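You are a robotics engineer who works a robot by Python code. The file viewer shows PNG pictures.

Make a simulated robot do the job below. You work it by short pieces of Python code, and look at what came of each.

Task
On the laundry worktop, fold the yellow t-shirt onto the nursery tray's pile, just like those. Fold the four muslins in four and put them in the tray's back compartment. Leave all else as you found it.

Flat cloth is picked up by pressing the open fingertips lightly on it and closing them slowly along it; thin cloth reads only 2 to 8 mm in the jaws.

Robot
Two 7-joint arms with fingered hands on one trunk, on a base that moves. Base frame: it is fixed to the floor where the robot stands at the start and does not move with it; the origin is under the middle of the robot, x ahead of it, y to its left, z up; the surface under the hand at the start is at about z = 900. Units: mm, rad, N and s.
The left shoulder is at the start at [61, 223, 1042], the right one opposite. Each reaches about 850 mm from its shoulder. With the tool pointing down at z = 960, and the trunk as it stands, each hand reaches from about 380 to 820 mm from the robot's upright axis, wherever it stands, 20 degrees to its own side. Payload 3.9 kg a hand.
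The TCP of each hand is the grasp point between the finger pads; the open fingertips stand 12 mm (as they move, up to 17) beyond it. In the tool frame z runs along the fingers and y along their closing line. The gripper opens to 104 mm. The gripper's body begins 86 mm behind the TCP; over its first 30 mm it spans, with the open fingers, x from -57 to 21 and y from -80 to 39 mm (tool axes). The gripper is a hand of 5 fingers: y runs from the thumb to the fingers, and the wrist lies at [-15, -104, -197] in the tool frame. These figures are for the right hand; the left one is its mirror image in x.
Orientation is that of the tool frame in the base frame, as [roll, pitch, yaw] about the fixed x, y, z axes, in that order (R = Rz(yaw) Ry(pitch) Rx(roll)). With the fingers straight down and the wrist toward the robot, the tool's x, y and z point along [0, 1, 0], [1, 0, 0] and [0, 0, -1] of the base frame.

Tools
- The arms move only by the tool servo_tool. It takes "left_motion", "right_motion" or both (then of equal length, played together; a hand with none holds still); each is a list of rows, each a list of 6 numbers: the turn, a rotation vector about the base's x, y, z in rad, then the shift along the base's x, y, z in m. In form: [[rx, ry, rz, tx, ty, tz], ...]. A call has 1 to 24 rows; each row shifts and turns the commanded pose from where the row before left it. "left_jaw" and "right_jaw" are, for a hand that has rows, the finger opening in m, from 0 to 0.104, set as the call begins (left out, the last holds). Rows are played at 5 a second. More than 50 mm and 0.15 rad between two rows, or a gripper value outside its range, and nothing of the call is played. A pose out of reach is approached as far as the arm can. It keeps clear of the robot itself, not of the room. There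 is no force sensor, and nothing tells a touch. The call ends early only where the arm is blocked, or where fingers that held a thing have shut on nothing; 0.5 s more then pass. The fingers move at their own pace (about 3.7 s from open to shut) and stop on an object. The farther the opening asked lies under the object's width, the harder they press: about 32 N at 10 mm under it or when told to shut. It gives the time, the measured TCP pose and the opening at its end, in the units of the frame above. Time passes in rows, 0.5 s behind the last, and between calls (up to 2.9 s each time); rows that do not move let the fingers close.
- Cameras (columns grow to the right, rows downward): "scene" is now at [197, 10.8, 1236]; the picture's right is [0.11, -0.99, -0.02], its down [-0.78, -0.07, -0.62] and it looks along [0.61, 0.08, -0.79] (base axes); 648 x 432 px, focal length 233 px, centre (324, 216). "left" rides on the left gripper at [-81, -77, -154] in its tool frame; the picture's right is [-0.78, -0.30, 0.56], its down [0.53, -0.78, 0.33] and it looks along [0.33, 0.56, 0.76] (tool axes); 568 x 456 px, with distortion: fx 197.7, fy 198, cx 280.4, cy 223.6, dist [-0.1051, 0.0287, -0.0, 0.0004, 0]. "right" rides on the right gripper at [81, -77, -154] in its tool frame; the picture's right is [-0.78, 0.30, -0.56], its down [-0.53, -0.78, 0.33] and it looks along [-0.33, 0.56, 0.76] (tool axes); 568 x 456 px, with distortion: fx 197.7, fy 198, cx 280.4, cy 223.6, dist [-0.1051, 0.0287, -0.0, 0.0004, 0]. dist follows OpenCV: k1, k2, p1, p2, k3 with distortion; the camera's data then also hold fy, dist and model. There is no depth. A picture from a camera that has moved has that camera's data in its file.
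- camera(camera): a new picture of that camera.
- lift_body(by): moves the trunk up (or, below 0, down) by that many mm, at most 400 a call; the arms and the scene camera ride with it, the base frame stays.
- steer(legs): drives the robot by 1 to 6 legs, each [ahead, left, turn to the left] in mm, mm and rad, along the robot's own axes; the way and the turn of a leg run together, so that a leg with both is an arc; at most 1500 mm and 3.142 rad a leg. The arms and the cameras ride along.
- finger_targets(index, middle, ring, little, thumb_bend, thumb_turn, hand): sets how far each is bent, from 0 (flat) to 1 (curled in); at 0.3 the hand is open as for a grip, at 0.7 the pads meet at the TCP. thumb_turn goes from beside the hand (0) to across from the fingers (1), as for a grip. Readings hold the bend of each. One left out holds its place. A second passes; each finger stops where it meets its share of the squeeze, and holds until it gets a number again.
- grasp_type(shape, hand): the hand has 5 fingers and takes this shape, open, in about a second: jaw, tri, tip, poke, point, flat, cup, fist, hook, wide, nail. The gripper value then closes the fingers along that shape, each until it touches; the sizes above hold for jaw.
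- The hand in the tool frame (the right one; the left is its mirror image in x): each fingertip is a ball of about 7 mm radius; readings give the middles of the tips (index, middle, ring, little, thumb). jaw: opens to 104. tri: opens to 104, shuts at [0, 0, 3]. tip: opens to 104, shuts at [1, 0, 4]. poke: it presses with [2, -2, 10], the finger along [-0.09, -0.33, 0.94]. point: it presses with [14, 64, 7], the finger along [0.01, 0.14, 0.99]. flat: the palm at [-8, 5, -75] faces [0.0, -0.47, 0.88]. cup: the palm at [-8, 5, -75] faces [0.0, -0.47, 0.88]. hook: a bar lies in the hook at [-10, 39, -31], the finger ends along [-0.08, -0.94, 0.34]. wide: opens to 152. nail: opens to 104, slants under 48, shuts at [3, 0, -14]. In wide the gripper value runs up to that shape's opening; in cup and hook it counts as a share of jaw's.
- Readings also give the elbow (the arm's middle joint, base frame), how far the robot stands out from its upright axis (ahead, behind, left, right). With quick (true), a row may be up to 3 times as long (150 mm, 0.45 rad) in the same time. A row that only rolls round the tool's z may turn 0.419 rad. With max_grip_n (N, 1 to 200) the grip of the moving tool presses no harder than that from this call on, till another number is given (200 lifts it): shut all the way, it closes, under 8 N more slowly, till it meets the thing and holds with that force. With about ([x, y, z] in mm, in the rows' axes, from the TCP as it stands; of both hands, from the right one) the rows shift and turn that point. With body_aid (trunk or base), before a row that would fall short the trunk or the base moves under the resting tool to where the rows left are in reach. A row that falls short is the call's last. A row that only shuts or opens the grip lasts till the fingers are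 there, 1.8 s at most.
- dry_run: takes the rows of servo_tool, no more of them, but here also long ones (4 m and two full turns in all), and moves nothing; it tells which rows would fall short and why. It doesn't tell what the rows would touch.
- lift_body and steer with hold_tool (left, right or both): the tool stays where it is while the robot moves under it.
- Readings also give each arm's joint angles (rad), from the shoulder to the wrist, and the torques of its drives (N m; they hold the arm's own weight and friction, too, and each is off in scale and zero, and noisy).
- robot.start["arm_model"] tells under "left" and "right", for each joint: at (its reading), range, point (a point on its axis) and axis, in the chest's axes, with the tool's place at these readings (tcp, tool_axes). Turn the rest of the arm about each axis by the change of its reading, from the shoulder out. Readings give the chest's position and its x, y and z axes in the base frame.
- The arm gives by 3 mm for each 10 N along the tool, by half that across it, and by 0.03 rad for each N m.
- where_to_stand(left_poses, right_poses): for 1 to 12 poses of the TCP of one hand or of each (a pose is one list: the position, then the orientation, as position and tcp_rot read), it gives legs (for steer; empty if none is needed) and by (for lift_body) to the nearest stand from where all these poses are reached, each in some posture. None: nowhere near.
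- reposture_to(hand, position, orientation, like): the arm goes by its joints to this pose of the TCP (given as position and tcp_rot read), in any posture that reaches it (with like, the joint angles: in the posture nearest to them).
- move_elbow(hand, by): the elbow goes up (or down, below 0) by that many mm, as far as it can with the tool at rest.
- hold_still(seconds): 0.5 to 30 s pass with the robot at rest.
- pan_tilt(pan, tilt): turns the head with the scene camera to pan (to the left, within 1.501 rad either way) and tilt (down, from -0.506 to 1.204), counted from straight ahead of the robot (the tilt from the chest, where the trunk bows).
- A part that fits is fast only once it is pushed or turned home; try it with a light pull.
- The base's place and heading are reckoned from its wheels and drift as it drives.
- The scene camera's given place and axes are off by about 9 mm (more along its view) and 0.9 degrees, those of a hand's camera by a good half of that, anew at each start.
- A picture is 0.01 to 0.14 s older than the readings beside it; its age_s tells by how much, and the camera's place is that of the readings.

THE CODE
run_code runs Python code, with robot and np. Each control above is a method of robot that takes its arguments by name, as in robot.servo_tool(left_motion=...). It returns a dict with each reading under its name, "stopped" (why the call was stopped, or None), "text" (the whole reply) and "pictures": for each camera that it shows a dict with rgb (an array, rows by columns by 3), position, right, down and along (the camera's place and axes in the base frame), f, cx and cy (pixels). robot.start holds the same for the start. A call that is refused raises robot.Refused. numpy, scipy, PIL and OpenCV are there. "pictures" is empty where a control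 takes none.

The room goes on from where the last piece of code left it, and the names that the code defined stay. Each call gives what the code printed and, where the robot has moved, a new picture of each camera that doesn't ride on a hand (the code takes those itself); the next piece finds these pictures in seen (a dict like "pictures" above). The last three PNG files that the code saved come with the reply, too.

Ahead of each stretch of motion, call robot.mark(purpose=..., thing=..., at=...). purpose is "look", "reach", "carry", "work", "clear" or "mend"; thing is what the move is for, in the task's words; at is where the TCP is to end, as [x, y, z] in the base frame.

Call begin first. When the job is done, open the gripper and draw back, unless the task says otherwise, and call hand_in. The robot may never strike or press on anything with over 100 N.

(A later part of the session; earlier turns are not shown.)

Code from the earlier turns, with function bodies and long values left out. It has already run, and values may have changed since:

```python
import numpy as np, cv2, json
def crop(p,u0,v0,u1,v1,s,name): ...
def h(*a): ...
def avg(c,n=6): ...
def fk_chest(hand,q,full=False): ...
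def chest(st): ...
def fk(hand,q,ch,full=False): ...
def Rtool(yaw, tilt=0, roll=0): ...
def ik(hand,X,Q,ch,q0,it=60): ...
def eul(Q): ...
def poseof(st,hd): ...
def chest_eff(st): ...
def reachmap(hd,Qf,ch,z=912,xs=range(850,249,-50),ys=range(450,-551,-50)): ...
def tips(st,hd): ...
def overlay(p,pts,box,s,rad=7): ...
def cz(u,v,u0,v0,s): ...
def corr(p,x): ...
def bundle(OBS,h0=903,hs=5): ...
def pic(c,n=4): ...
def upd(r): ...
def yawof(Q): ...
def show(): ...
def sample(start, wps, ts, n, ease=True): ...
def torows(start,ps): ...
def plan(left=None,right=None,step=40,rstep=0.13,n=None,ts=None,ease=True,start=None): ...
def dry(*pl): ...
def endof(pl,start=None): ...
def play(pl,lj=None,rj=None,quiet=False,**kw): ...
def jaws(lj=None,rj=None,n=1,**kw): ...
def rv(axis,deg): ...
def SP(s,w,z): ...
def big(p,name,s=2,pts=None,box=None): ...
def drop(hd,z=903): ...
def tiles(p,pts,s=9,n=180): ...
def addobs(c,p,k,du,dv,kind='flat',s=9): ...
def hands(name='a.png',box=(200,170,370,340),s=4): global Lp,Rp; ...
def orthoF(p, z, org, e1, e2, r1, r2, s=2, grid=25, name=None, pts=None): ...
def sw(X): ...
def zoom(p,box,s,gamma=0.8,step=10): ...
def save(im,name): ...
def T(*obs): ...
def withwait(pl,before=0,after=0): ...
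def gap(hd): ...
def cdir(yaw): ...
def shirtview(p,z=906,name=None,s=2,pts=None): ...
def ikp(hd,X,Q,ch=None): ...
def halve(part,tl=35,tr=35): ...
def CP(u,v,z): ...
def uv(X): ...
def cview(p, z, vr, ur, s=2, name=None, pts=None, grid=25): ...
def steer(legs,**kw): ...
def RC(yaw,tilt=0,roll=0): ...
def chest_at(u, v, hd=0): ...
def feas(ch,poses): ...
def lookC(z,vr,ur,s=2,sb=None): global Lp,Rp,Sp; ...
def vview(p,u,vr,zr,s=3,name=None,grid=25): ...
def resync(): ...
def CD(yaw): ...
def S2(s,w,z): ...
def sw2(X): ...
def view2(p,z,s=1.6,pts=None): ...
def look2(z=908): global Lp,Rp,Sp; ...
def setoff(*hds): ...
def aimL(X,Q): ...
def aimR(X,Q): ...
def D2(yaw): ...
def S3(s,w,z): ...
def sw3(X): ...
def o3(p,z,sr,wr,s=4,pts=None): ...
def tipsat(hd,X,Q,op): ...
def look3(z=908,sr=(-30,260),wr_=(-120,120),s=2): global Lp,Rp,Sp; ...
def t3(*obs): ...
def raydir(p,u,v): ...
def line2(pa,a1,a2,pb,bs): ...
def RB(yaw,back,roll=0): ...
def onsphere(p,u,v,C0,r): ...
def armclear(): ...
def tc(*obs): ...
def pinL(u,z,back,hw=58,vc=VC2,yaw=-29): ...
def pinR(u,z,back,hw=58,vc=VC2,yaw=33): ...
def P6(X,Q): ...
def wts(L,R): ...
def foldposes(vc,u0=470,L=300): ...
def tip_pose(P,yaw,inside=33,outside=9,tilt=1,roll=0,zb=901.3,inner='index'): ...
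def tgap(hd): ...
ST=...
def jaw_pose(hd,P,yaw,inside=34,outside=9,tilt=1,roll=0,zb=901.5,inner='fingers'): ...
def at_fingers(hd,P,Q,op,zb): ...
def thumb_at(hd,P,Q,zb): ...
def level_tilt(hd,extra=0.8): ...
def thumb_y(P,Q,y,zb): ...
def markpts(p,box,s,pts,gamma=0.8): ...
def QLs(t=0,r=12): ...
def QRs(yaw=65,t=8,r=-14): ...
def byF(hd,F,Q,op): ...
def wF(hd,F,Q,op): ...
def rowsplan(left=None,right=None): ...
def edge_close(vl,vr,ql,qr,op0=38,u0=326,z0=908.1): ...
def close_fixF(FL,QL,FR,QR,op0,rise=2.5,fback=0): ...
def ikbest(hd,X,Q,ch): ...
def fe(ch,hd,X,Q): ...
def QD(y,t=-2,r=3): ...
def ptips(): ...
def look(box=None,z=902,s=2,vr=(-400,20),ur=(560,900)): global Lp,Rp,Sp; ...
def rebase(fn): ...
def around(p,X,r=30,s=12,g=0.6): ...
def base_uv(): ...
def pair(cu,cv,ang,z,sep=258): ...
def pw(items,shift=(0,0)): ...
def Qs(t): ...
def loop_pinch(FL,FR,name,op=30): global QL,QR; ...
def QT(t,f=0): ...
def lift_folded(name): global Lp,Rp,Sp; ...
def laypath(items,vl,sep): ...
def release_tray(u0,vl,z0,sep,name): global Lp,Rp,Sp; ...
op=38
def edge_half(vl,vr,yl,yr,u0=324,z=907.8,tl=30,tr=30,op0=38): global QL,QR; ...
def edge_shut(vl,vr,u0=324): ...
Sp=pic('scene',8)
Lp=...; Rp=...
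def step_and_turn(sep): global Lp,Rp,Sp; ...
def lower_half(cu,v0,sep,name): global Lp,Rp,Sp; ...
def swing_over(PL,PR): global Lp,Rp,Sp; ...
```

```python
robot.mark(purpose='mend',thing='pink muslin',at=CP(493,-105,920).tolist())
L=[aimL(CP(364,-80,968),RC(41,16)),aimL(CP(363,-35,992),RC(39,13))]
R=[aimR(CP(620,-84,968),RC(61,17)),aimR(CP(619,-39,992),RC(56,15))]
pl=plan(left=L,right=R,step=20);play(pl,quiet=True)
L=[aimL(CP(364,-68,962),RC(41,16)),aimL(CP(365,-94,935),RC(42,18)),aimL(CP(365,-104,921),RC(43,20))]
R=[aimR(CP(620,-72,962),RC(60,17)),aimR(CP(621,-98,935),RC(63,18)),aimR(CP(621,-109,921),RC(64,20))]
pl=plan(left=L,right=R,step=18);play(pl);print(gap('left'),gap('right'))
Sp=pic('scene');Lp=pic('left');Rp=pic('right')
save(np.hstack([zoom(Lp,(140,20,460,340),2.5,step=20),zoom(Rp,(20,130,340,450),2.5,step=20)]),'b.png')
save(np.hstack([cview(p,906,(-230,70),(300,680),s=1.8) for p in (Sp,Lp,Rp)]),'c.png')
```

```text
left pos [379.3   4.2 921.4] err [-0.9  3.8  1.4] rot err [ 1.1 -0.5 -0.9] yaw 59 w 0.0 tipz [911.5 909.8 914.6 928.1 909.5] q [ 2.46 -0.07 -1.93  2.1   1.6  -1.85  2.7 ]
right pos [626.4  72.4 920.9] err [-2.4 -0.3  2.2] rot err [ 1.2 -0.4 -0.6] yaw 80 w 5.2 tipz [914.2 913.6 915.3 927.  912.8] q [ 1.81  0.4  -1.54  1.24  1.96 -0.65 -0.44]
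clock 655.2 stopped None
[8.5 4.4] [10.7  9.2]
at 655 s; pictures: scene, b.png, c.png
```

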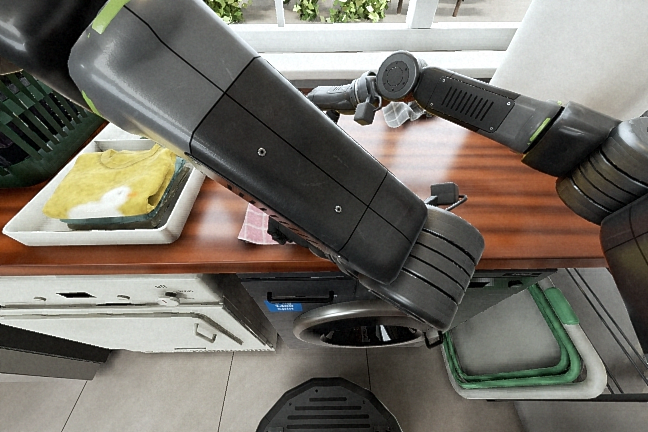

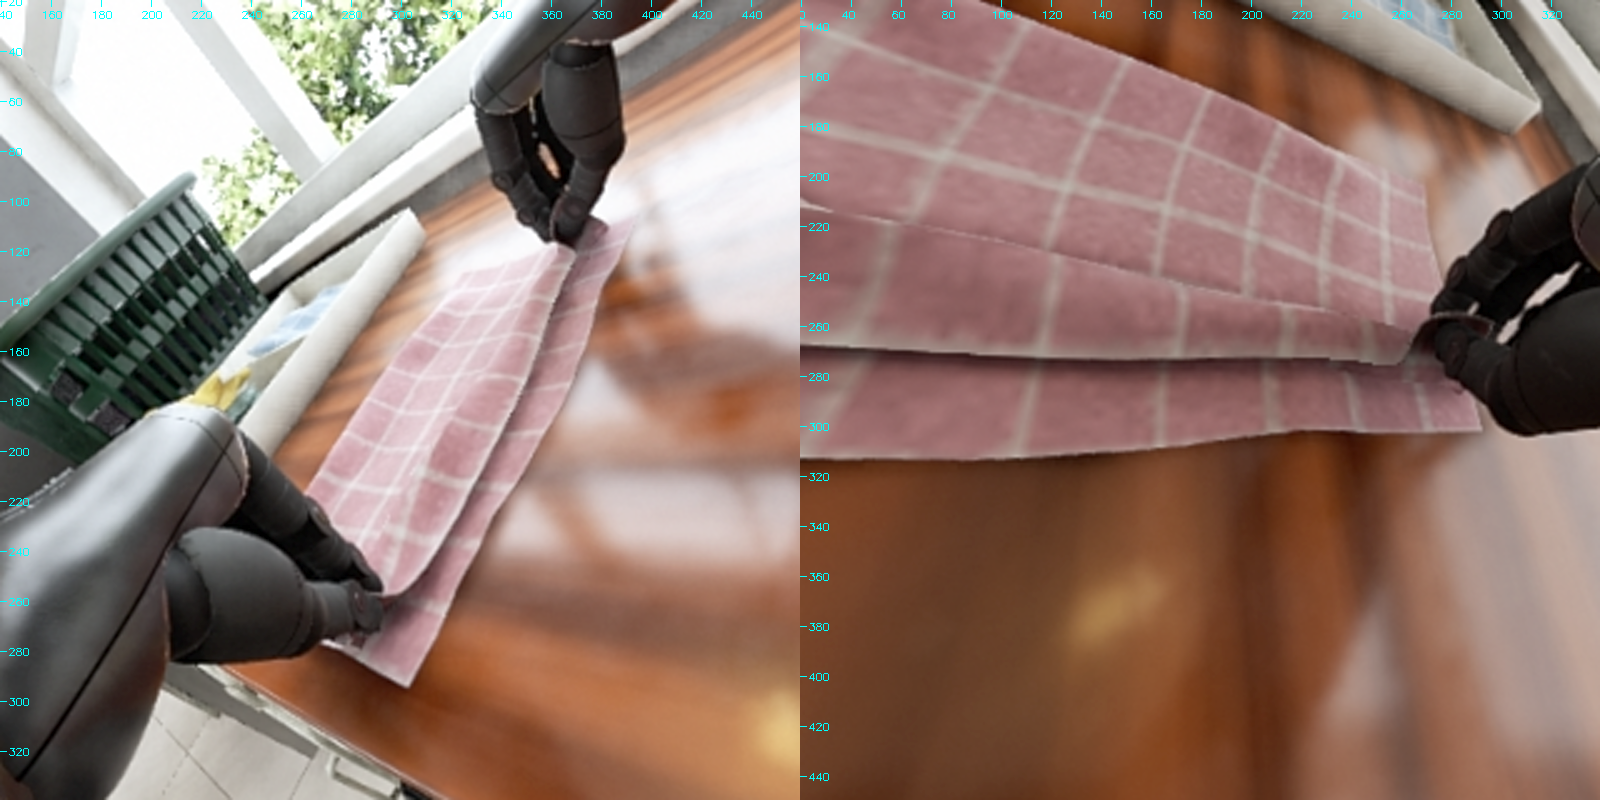

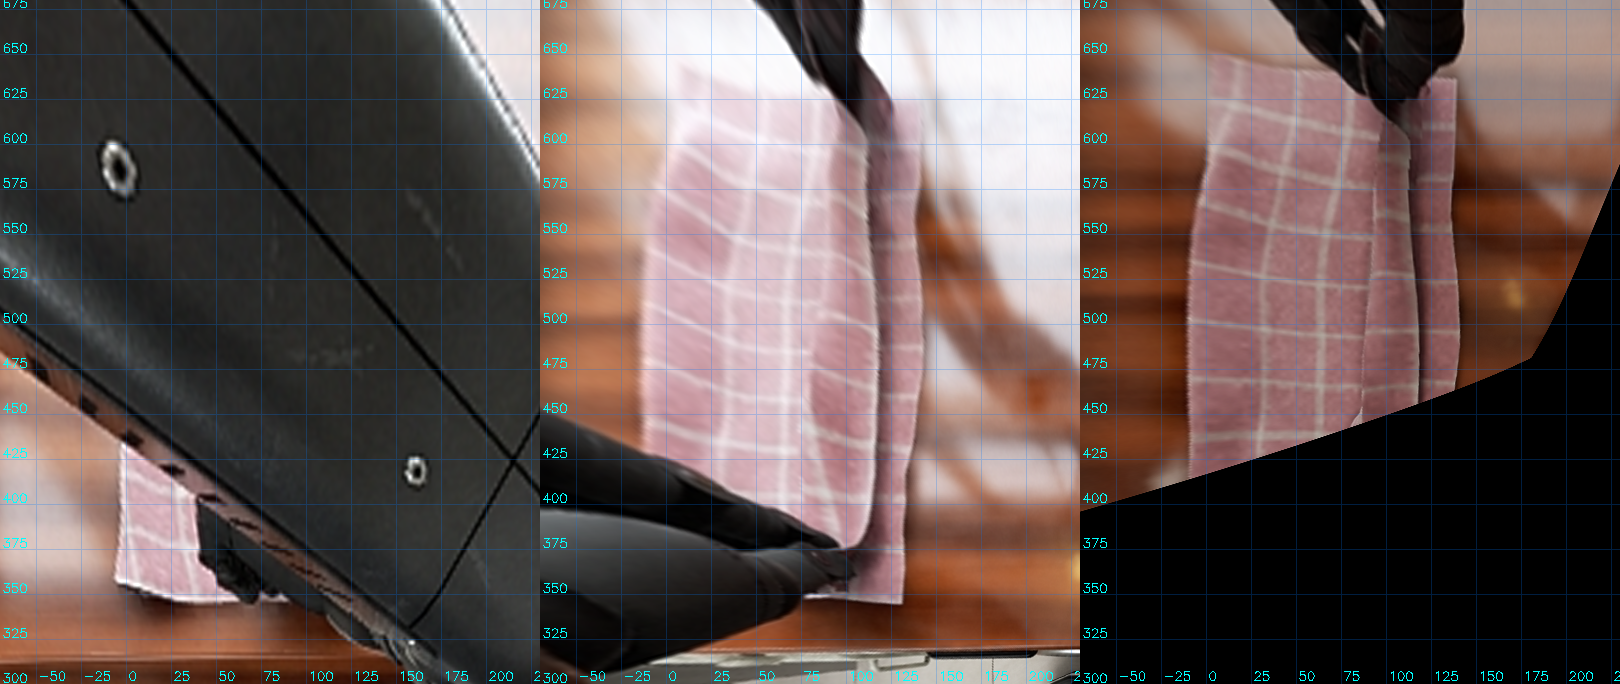

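```python
def vp(items):
    L=[];R=[]
    for v,z,f in items:
        L.append(aimL(CP(363+2*f,v,z),RC(36+7*f,10+10*f)));R.append(aimR(CP(618+3*f,v-4,z),RC(50+14*f,14+6*f)))
    return dict(left=L,right=R)
pl=plan(**vp([(-75,968,.7),(-25,1015,.35),(32,1030,0)]),step=24)
if dry(pl):
    play(pl,quiet=True);print(gap('left'),gap('right'))
    Sp=pic('scene');Lp=pic('left');Rp=pic('right')
    save(np.hstack([cview(p,902,(-230,70),(300,680),s=1.8) for p in (Sp,Lp,Rp)]),'a.png')
    pl=plan(**vp([(0,1016,.15),(-35,996,.4),(-72,962,.7),(-97,932,.9)]),step=20)
    play(pl);print(gap('left'),gap('right'))
    Sp=pic('scene');Lp=pic('left');Rp=pic('right')
    save(np.hstack([zoom(Lp,(140,20,460,340),2.5,step=20),zoom(Rp,(20,130,340,450),2.5,step=20)]),'b.png')
    save(np.hstack([cview(p,906,(-230,70),(300,680),s=1.8) for p in (Sp,Lp,Rp)]),'c.png')
```

```text
DRY 10 rows: every row is in reach
[7.4 3.3] [10.7  9.2]
left pos [376.   10.7 932.2] err [-2.1  3.7  1.2] rot err [ 1.1 -0.3 -0.9] yaw 58 w 0.0 tipz [922.1 920.6 925.5 939.  920. ] q [ 2.5  -0.03 -1.93  2.13  1.61 -1.82  2.66]
right pos [624.5  79.6 931.4] err [-1.7 -0.7  1.7] rot err [ 0.9 -0.4 -0.6] yaw 79 w 5.2 tipz [924.5 924.  925.8 937.4 923.4] q [ 1.85  0.38 -1.58  1.24  1.94 -0.65 -0.37]
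clock 661.6 stopped None
[9.1 5. ] [10.7  9.2]
at 662 s; pictures: scene, a.png, b.png, c.png
```

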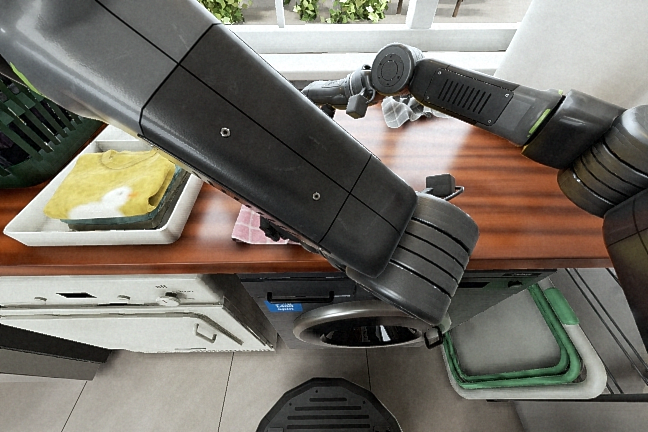

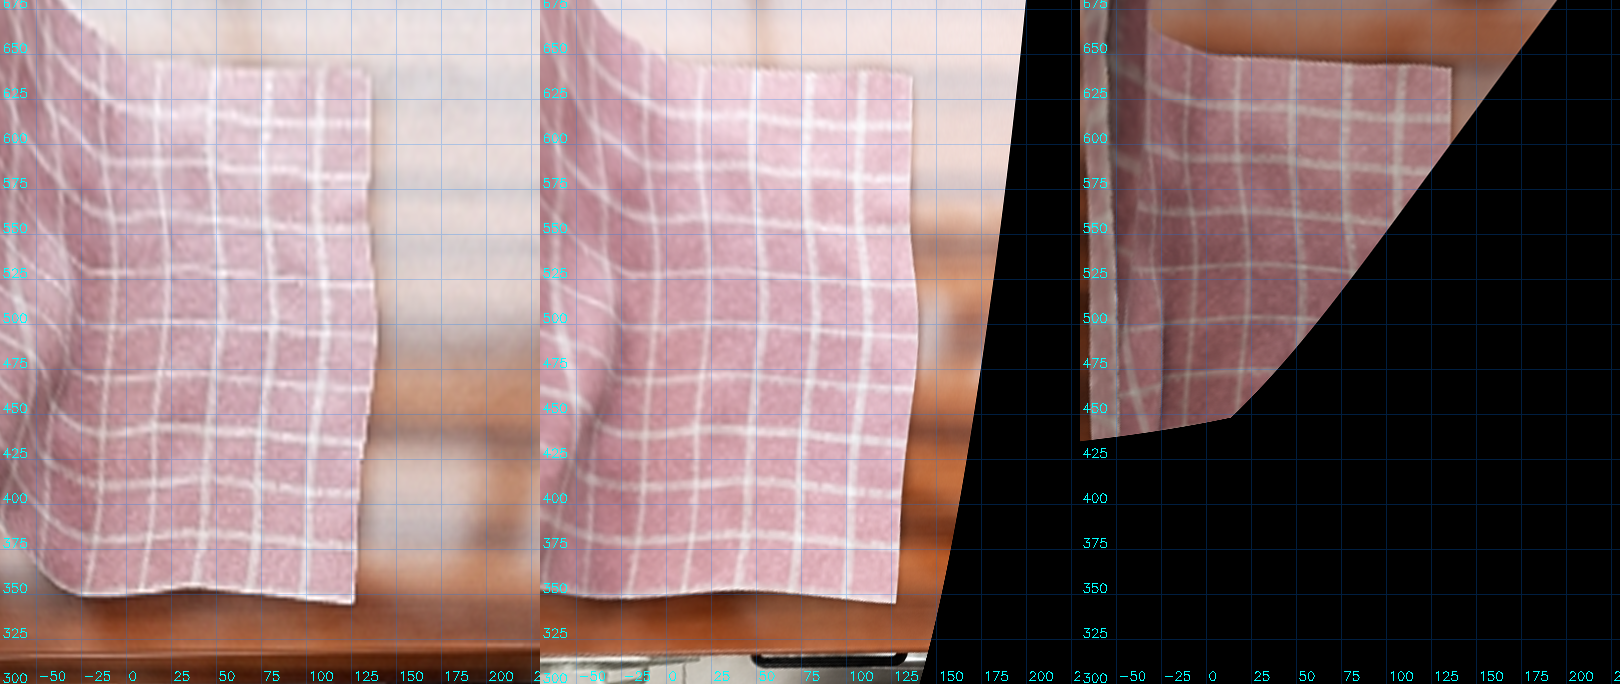

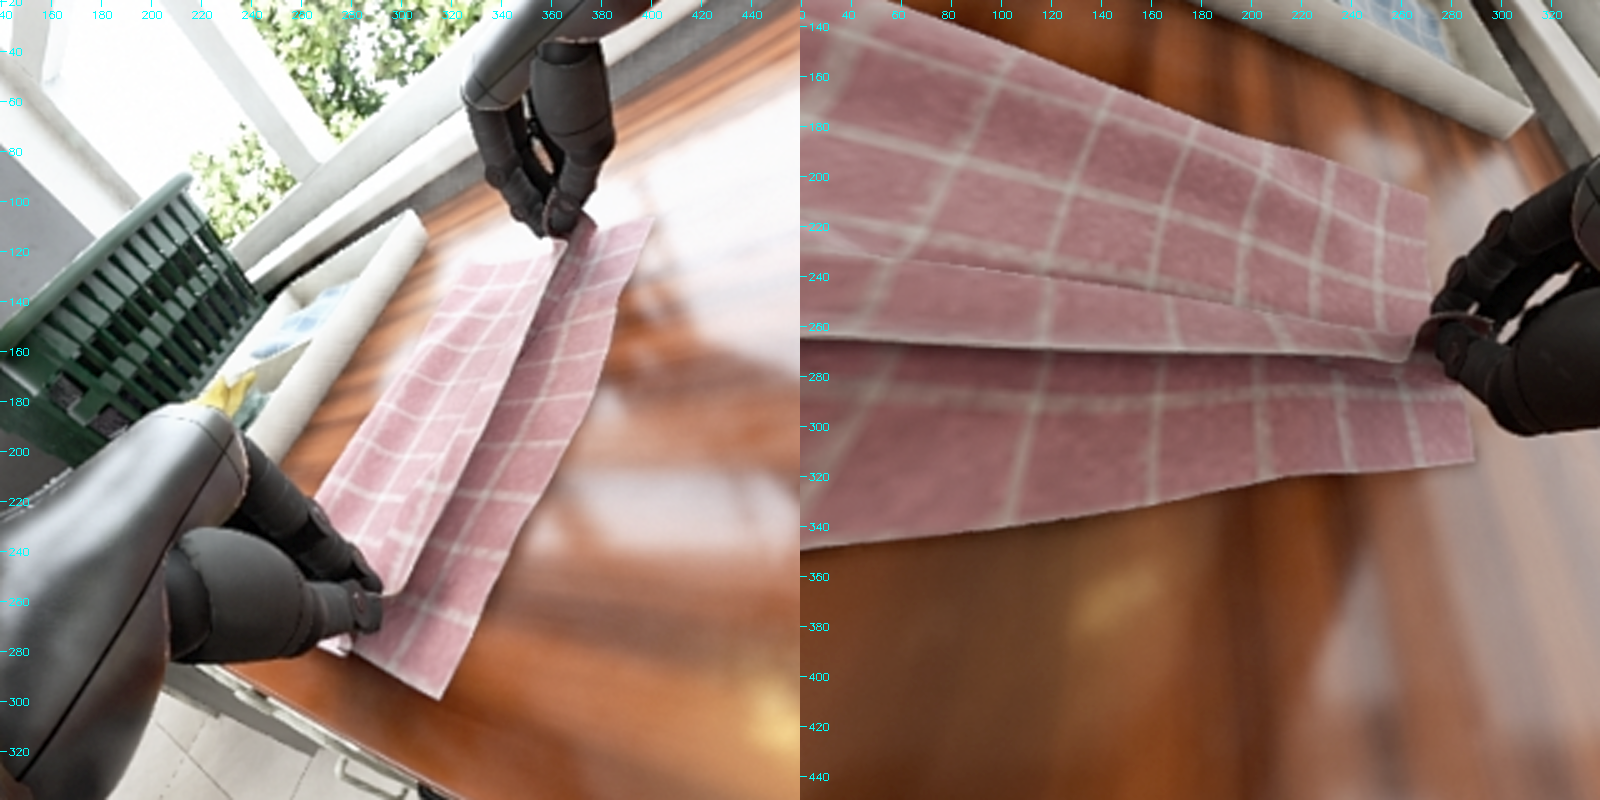

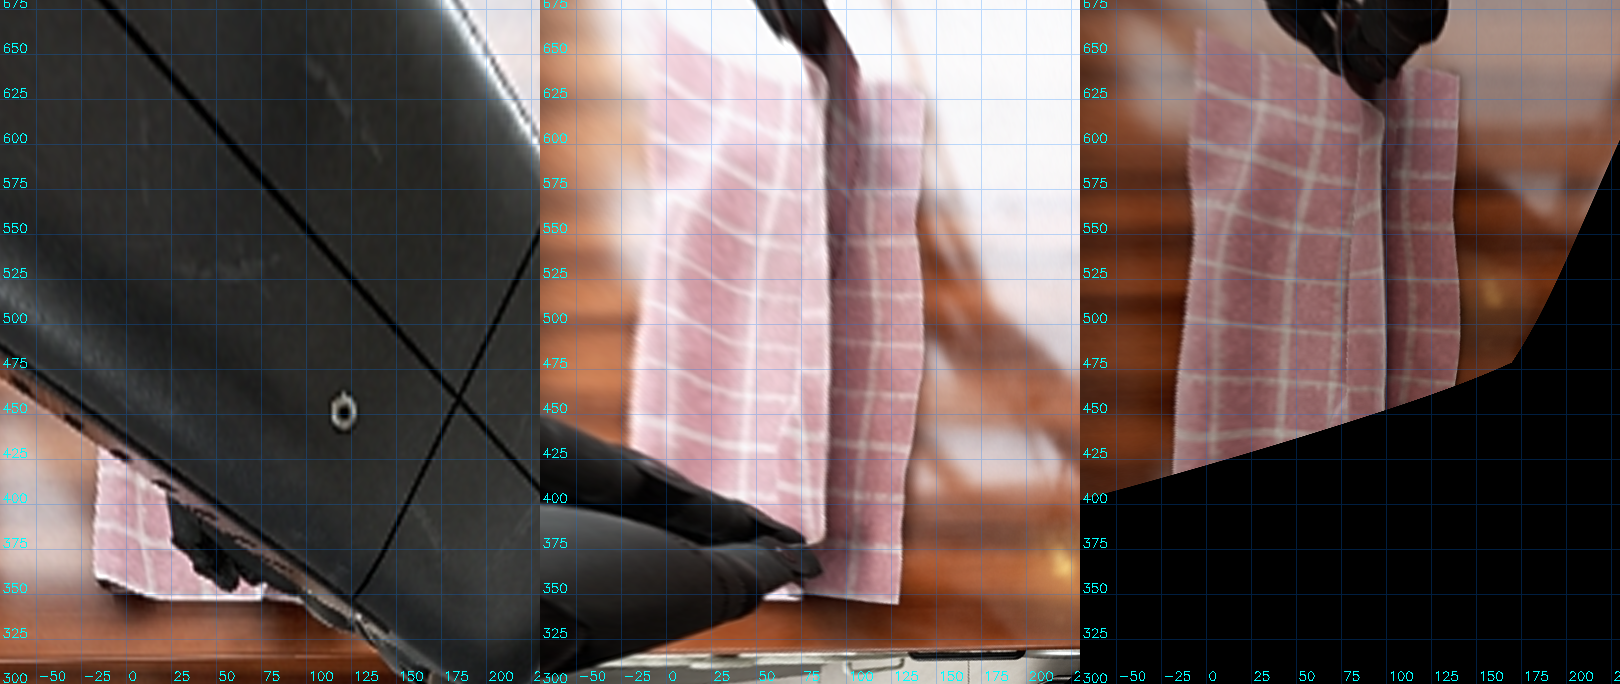

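```python
def land_release(PL,PR,name):
    global Sp,Lp,Rp
    qa,qb=RC(43,20),RC(64,20)
    play(plan(left=[aimL(CP(*PL,920),qa)],right=[aimR(CP(*PR,920),qb)],n=2),quiet=True)
    L=[];R=[]
    for dv,z in [(-1,920),(-3,921),(-6,923),(-10,926),(-14,933),(-17,948),(-15,975),(-8,1000)]:
        L.append(aimL(CP(PL[0],PL[1]+dv,z),qa));R.append(aimR(CP(PR[0],PR[1]+dv,z),qb))
    p2=rowsplan(L,R)
    robot.mark(purpose='clear',thing=name,at=CP(490,PL[1]-8,1000).tolist())
    if dry(p2):
        play(p2,lj=32,rj=32)
        Sp=pic('scene');Lp=pic('left');Rp=pic('right')
        save(np.hstack([zoom(Lp,(140,60,460,380),2.5,step=20),zoom(Rp,(20,130,340,450),2.5,step=20)]),'b.png')
        save(np.hstack([cview(p,904,(-230,70),(300,680),s=1.8) for p in (Sp,Lp,Rp)]),'c.png')
land_release((365,-107),(621,-109),'pink muslin')
```

```text
DRY 8 rows: every row is in reach
left pos [ 381.7   -6.5 1000.4] err [-1.7  3.7  1.4] rot err [ 1.1 -0.3 -0.9] yaw 59 w 33.6 tipz [ 997.7  998.2 1001.8 1014.9  981.2] q [ 2.59 -0.01 -1.81  2.01  1.7  -1.91  2.5 ]
right pos [629.3  64.3 999.1] err [-1.8 -0.8  1.4] rot err [ 1.1 -0.3 -0.4] yaw 80 w 30.8 tipz [ 996.2  996.7 1000.6 1013.2  980.2] q [ 1.92  0.39 -1.49  1.18  2.01 -0.79 -0.43]
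clock 664.6 stopped None
at 665 s; pictures: scene, b.png, c.png
```

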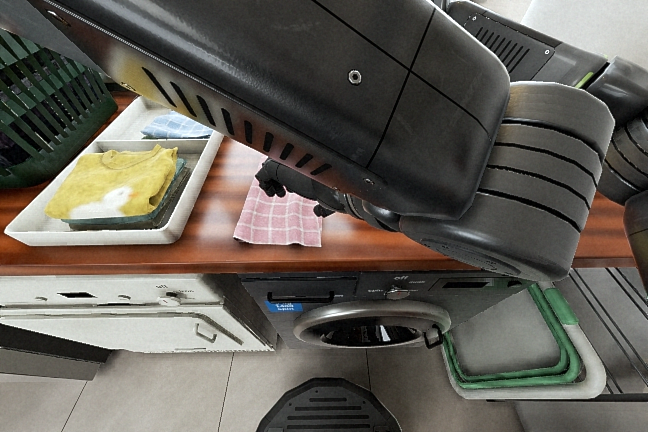

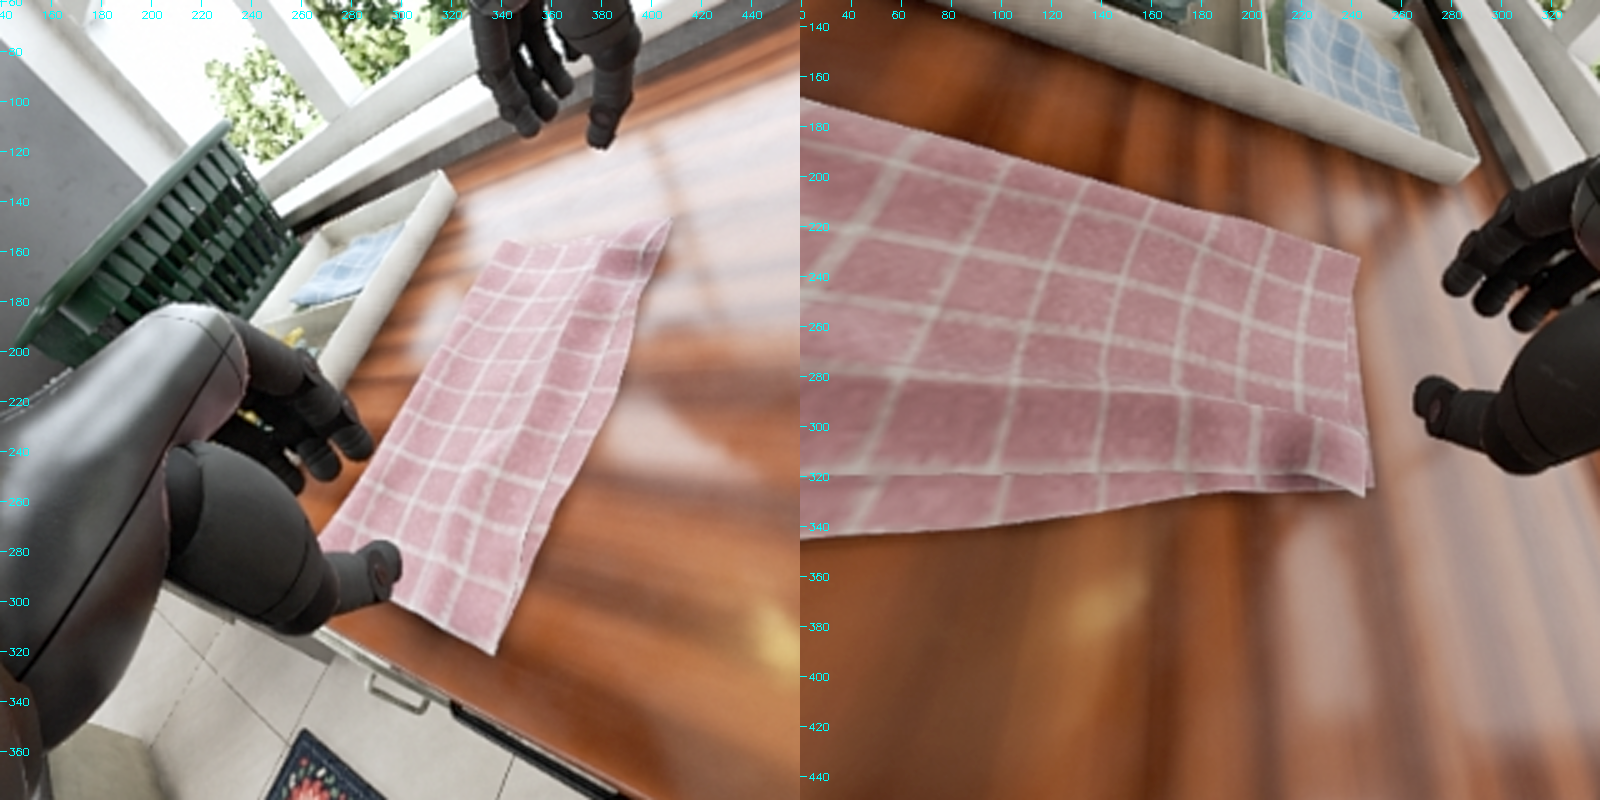

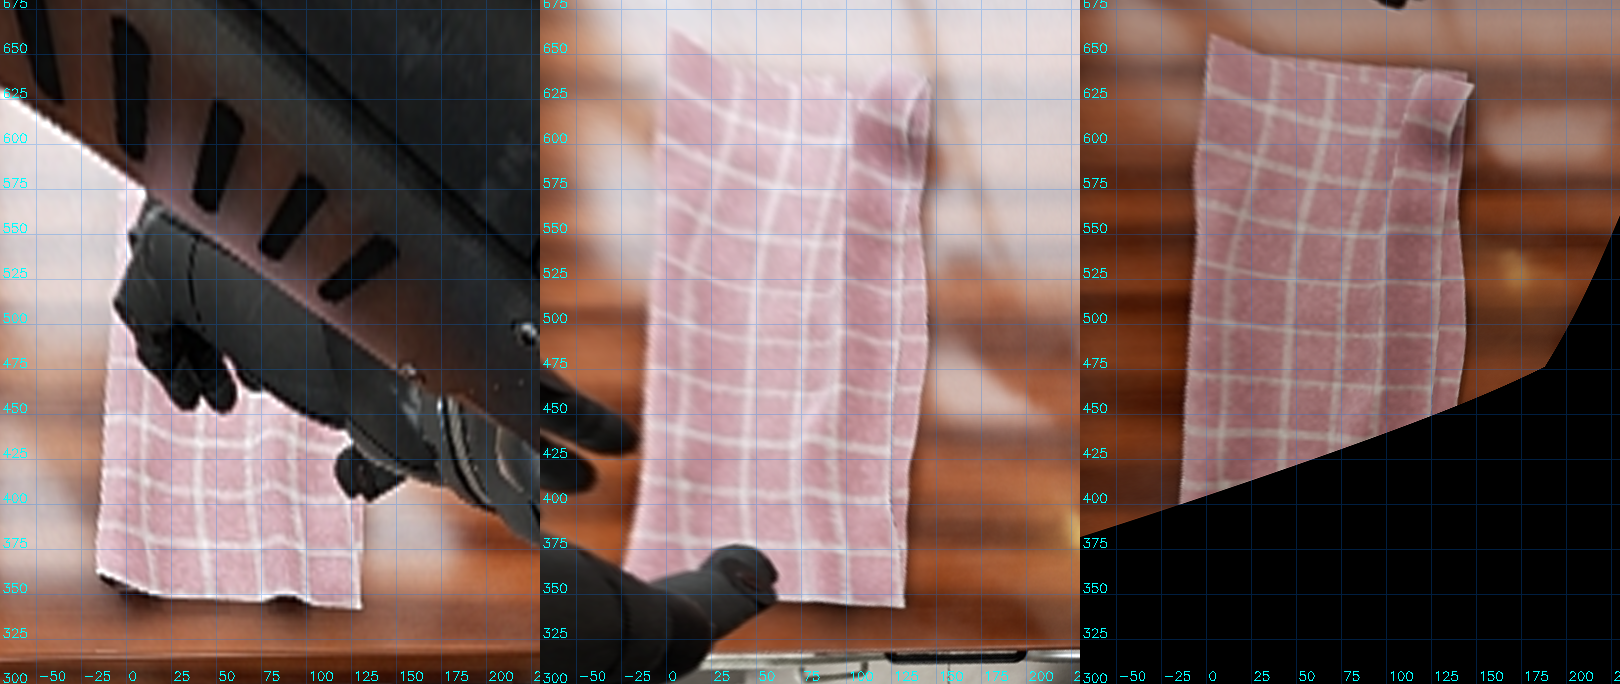

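```python
def to_end(FL,FR,name):
    global op
    robot.mark(purpose='reach',thing=name,at=CP(FL[0]-18,(FL[1]+FR[1])/2,915).tolist())
    bu,bv=base_uv()
    steer([[-152-bu,(FL[1]+FR[1])/2-3-bv,0.288-ST['robot x, y, heading'][2]]]);setoff();print(base_uv(),uv(poseof(ST,'left')[0]),uv(poseof(ST,'right')[0]))
    op=38;c,d=QD(42,-3,0)
    pl=plan(left=[aimL(CP(315,FL[1]+18,990),RC(0,8)),wF('left',(*FL,942),c,op)],right=[aimR(CP(445,FR[1]-8,990),RC(52,8)),wF('right',(*FR,942),d,op)],step=32)
    if dry(pl):
        play(pl,lj=op,rj=op);setoff();ptips();look(vr=(-230,90),ur=(290,680),z=904)
to_end((374,-4),(368,-110),'pink muslin')
```

```text
base [  -8.2 -153.5    0.3] -> [-123.1   -101.7      0.284] None
left pos [ 265.6   39.9 1000.1] err [-5.1  4.5  1.1] rot err [ 1.  -0.3 -0.6] yaw 58 w 33.6 tipz [ 997.3  997.8 1001.4 1014.6  980.9] q [ 2.56 -0.01 -1.85  1.98  1.65 -1.89  2.47]
right pos [514.9 109.2 998.6] err [-4.7  2.6  0.9] rot err [ 1.1 -0.4 -0.3] yaw 79 w 30.8 tipz [ 995.7  996.2 1000.1 1012.8  979.7] q [ 1.88  0.34 -1.47  1.06  2.04 -0.82 -0.51]
clock 666.6 stopped None
OFF {'left': array([ 5.1, -4.5, -1.1]), 'right': array([ 4.7, -2.6, -0.9])}
[-146.91506992  -62.5496781 ] [ 266.  -37. 1000.] [525. -42. 999.]
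DRY 15 rows: every row is in reach
left pos [335.7 112.4 948. ] err [-4.8  5.7  1.9] rot err [-0.5 -1.1 -0.5] yaw -26 w 38.4 tipz [935.9 936.  939.6 953.1 939.3] q [ 2.23  0.71 -1.83  1.91  1.65 -0.95  0.5 ]
right pos [367.9 -21.4 947.6] err [-5.3  2.8  1.4] rot err [ 0.7 -1.1 -0.2] yaw 58 w 36.8 tipz [934.7 935.5 940.1 951.4 938.9] q [ 2.23  0.67 -1.82  1.92  1.61 -0.96  0.58]
clock 670.6 stopped None
OFF {'left': array([ 4.8, -5.7, -1.9]), 'right': array([ 5.3, -2.8, -1.4])}
left [[369.2, -9.4, 942.9], [380.3, 2.9, 943.0], [391.8, 15.7, 946.6], [404.0, 25.2, 960.1], [333.9, 30.2, 946.3]]
right [[361.9, -103.5, 941.7], [373.2, -115.8, 942.5], [384.4, -128.3, 947.1], [396.6, -137.9, 958.4], [325.9, -142.4, 945.9]]
at 671 s; pictures: scene, b.png, c.png
```

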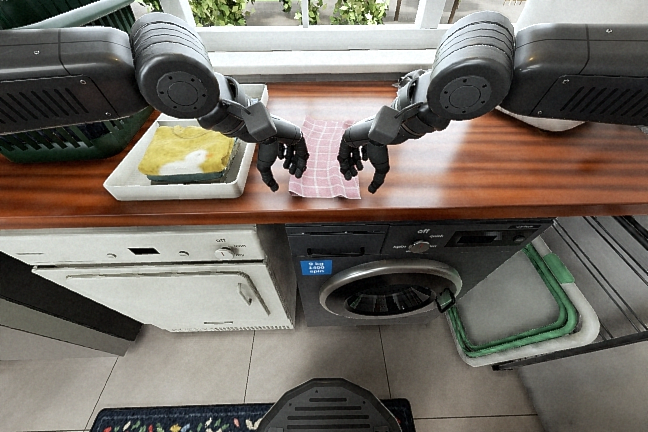

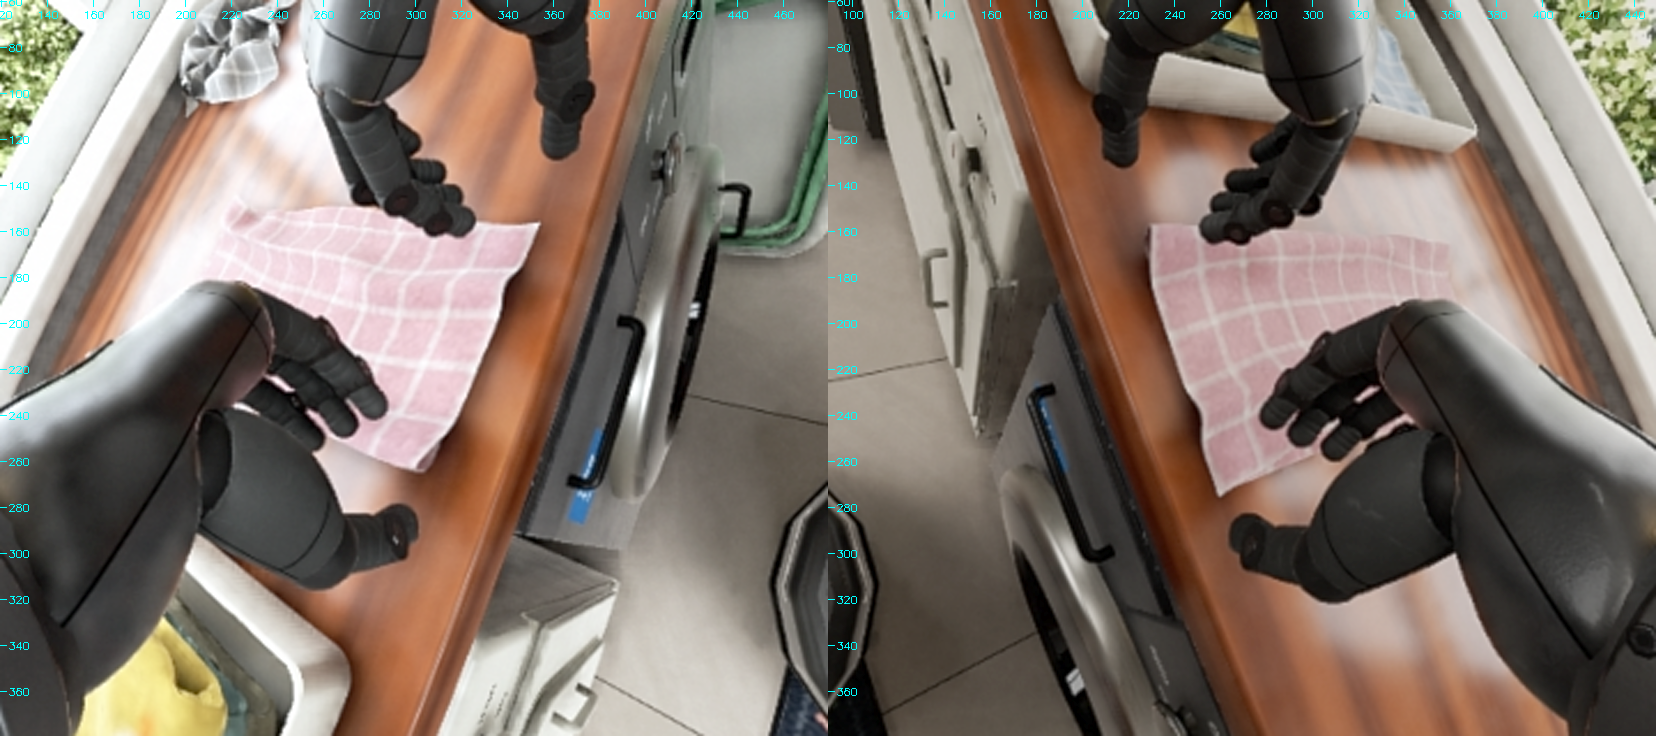

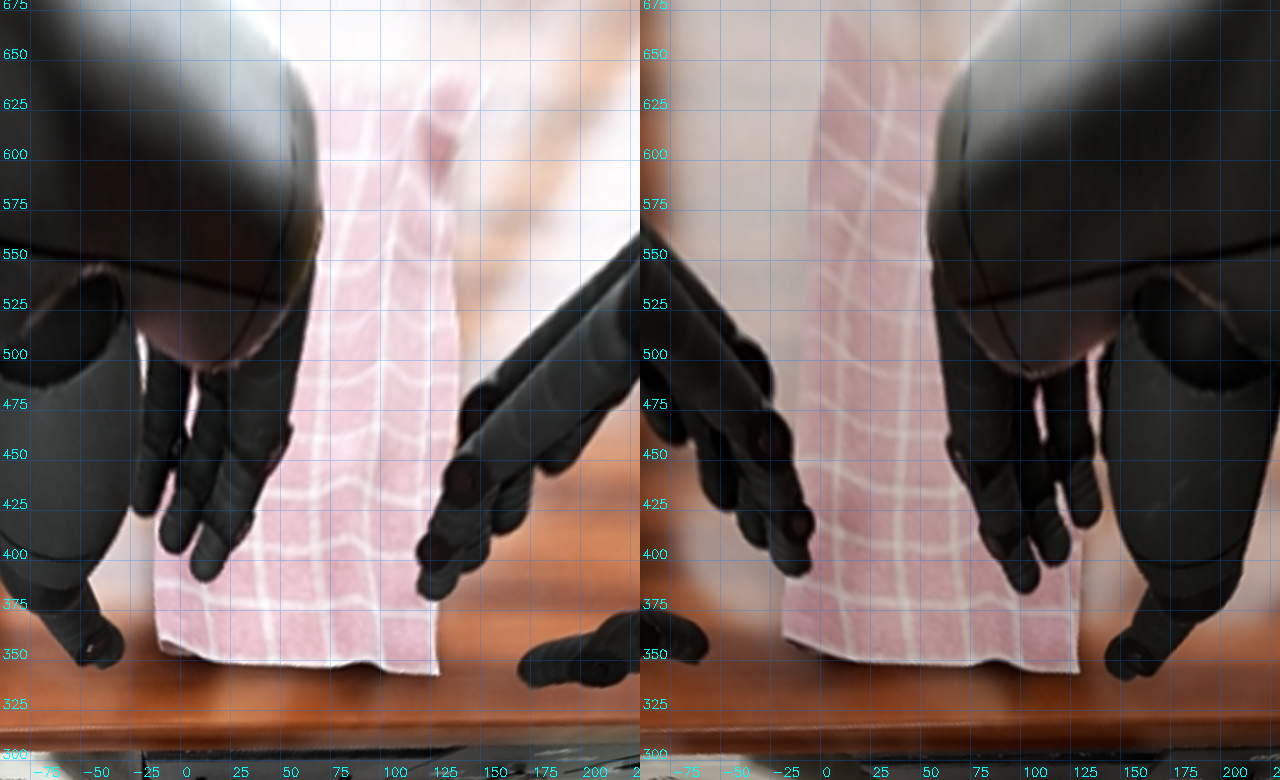

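```python
def drag_end(FL,FR,vl,vr,name):
    c,d=QD(42,-3,0)
    p1=plan(left=[wF('left',(*FL,920),c,op),wF('left',(*FL,907.6),c,op)],right=[wF('right',(*FR,920),d,op),wF('right',(*FR,907.6),d,op)],n=4,ts=[0.55,1])
    p2=plan(left=[wF('left',(325,vl,907.6),c,op)],right=[wF('right',(325,vr,907.6),d,op)],step=12,start=endof(p1))
    if dry(p1,p2):
        play(withwait(p1,after=1),quiet=True)
        robot.mark(purpose='work',thing=name,at=CP(310,(vl+vr)/2,913).tolist())
        play(p2,quiet=True);ptips();look(vr=(-230,90),ur=(270,660),z=903)
drag_end((374,-5),(368,-108),-7,-110,'pink muslin')
```

```text
DRY 9 rows: every row is in reach
left [[319.6, -14.3, 908.4], [332.4, -1.2, 909.3], [343.0, 11.1, 912.3], [355.1, 20.6, 925.9], [285.1, 25.6, 911.8]]
right [[318.8, -102.7, 908.9], [330.5, -115.9, 908.7], [341.7, -128.4, 913.4], [353.9, -138.0, 924.6], [283.2, -142.5, 912.1]]
at 673 s; pictures: scene, b.png, c.png
```

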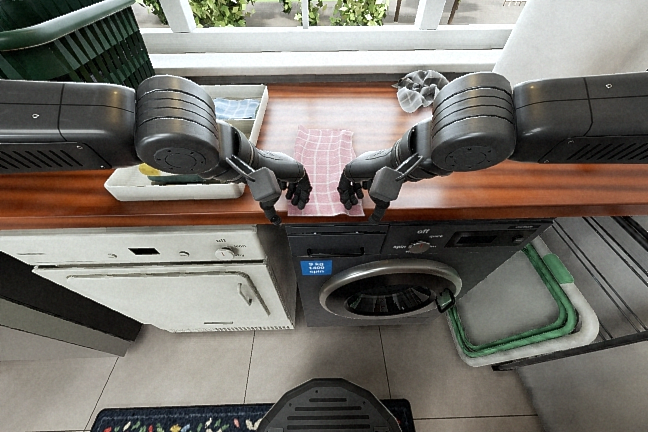

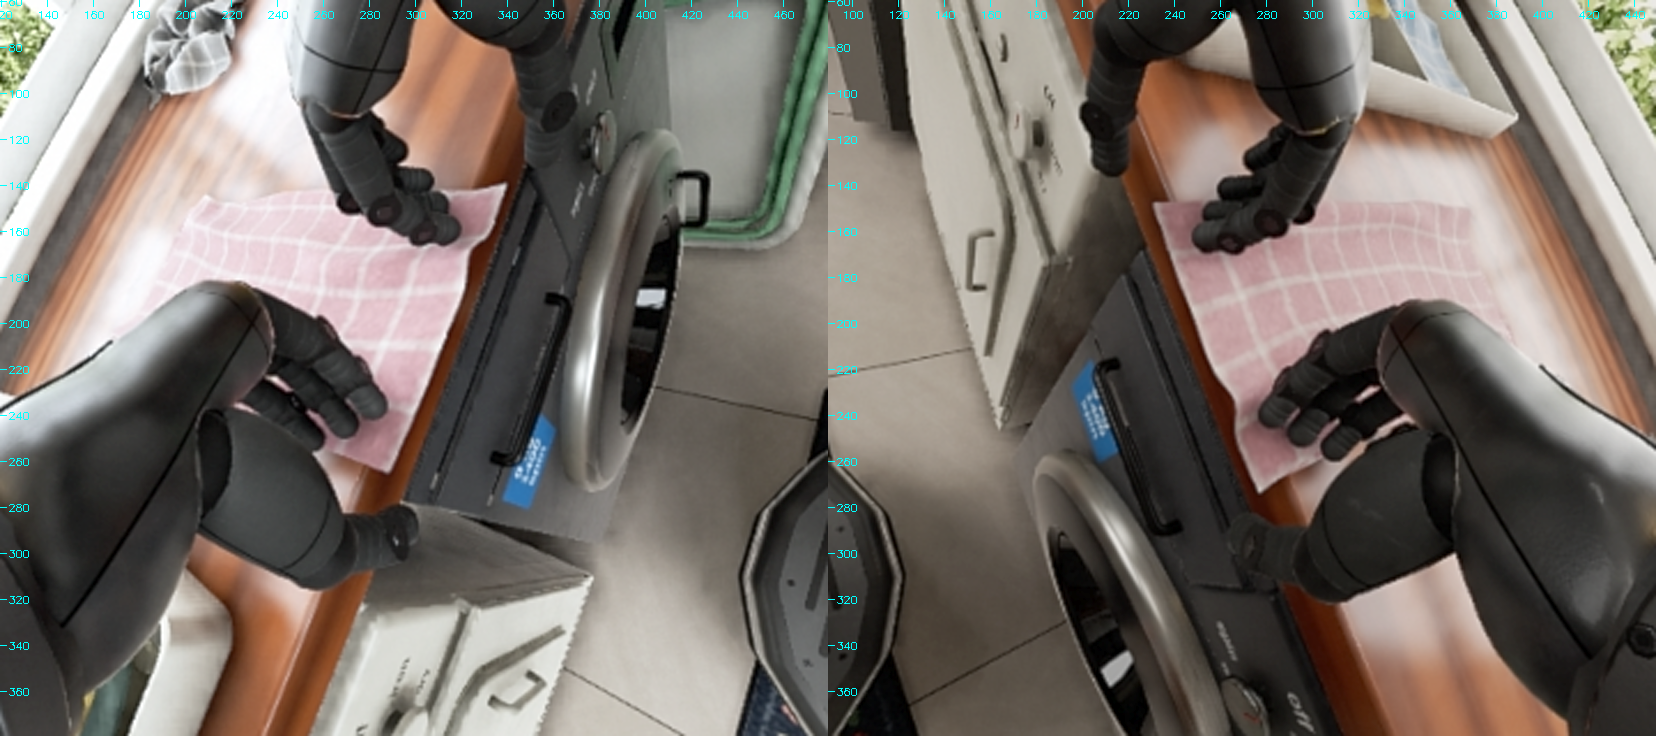

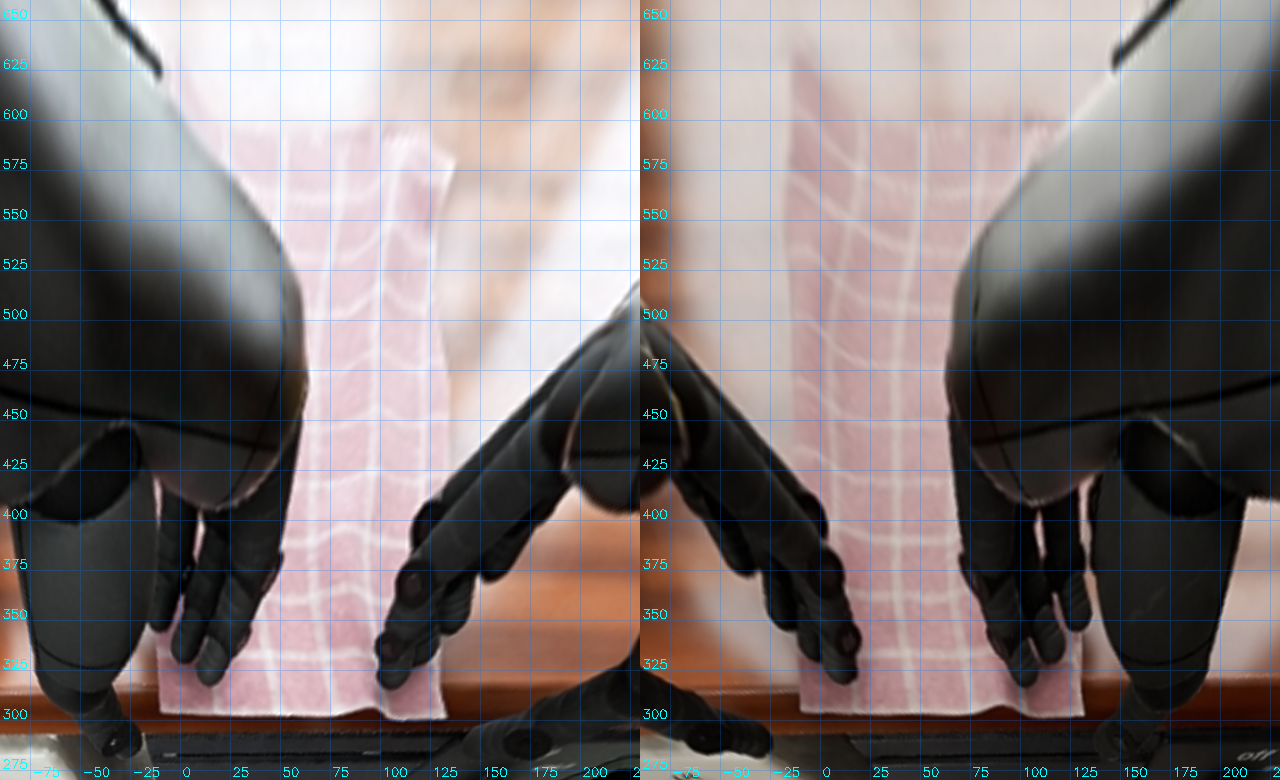

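```python
robot.mark(purpose='reach',thing='pink muslin',at=CP(314,-58,915).tolist())
edge_half(-7,-110,-43,43,u0=322,z=908,tl=28,tr=30)
```

```text
DRY 7 rows: every row is in reach
left [[316.0, -13.8, 908.0], [328.7, -0.6, 909.1], [338.4, 12.5, 911.4], [346.1, 26.1, 924.6], [286.3, 22.8, 884.3]]
right [[315.3, -103.7, 908.8], [327.0, -115.5, 908.8], [336.6, -129.5, 912.6], [344.3, -143.3, 923.5], [285.0, -138.5, 883.0]]
left pos [296.4  88.9 903.7] err [-4.2  5.2  1.5] rot err [-0.5 -1.  -0.4] yaw -27 w 19.6 tipz [900.9 901.9 903.3 915.8 893.3] q [ 1.86  1.03 -1.78  2.38  0.5  -0.64  1.19]
right pos [329.3 -25.7 904.4] err [-6.   3.1  2.2] rot err [ 0.7 -0.7 -0.2] yaw 59 w 18.8 tipz [902.  902.6 906.  916.7 886.6] q [ 1.82  0.99 -1.75  2.39  0.41 -0.68  1.25]
clock 677.5 stopped None
left [[315.3, -12.6, 907.9], [328.8, -2.0, 908.9], [337.3, 12.9, 910.3], [344.4, 26.5, 922.8], [305.4, 5.5, 900.3]]
right [[316.6, -103.3, 909.0], [327.7, -115.7, 909.6], [337.8, -128.9, 913.0], [344.1, -143.8, 923.7], [299.6, -126.7, 893.6]]
at 679 s; pictures: scene, a.png, b.png
```

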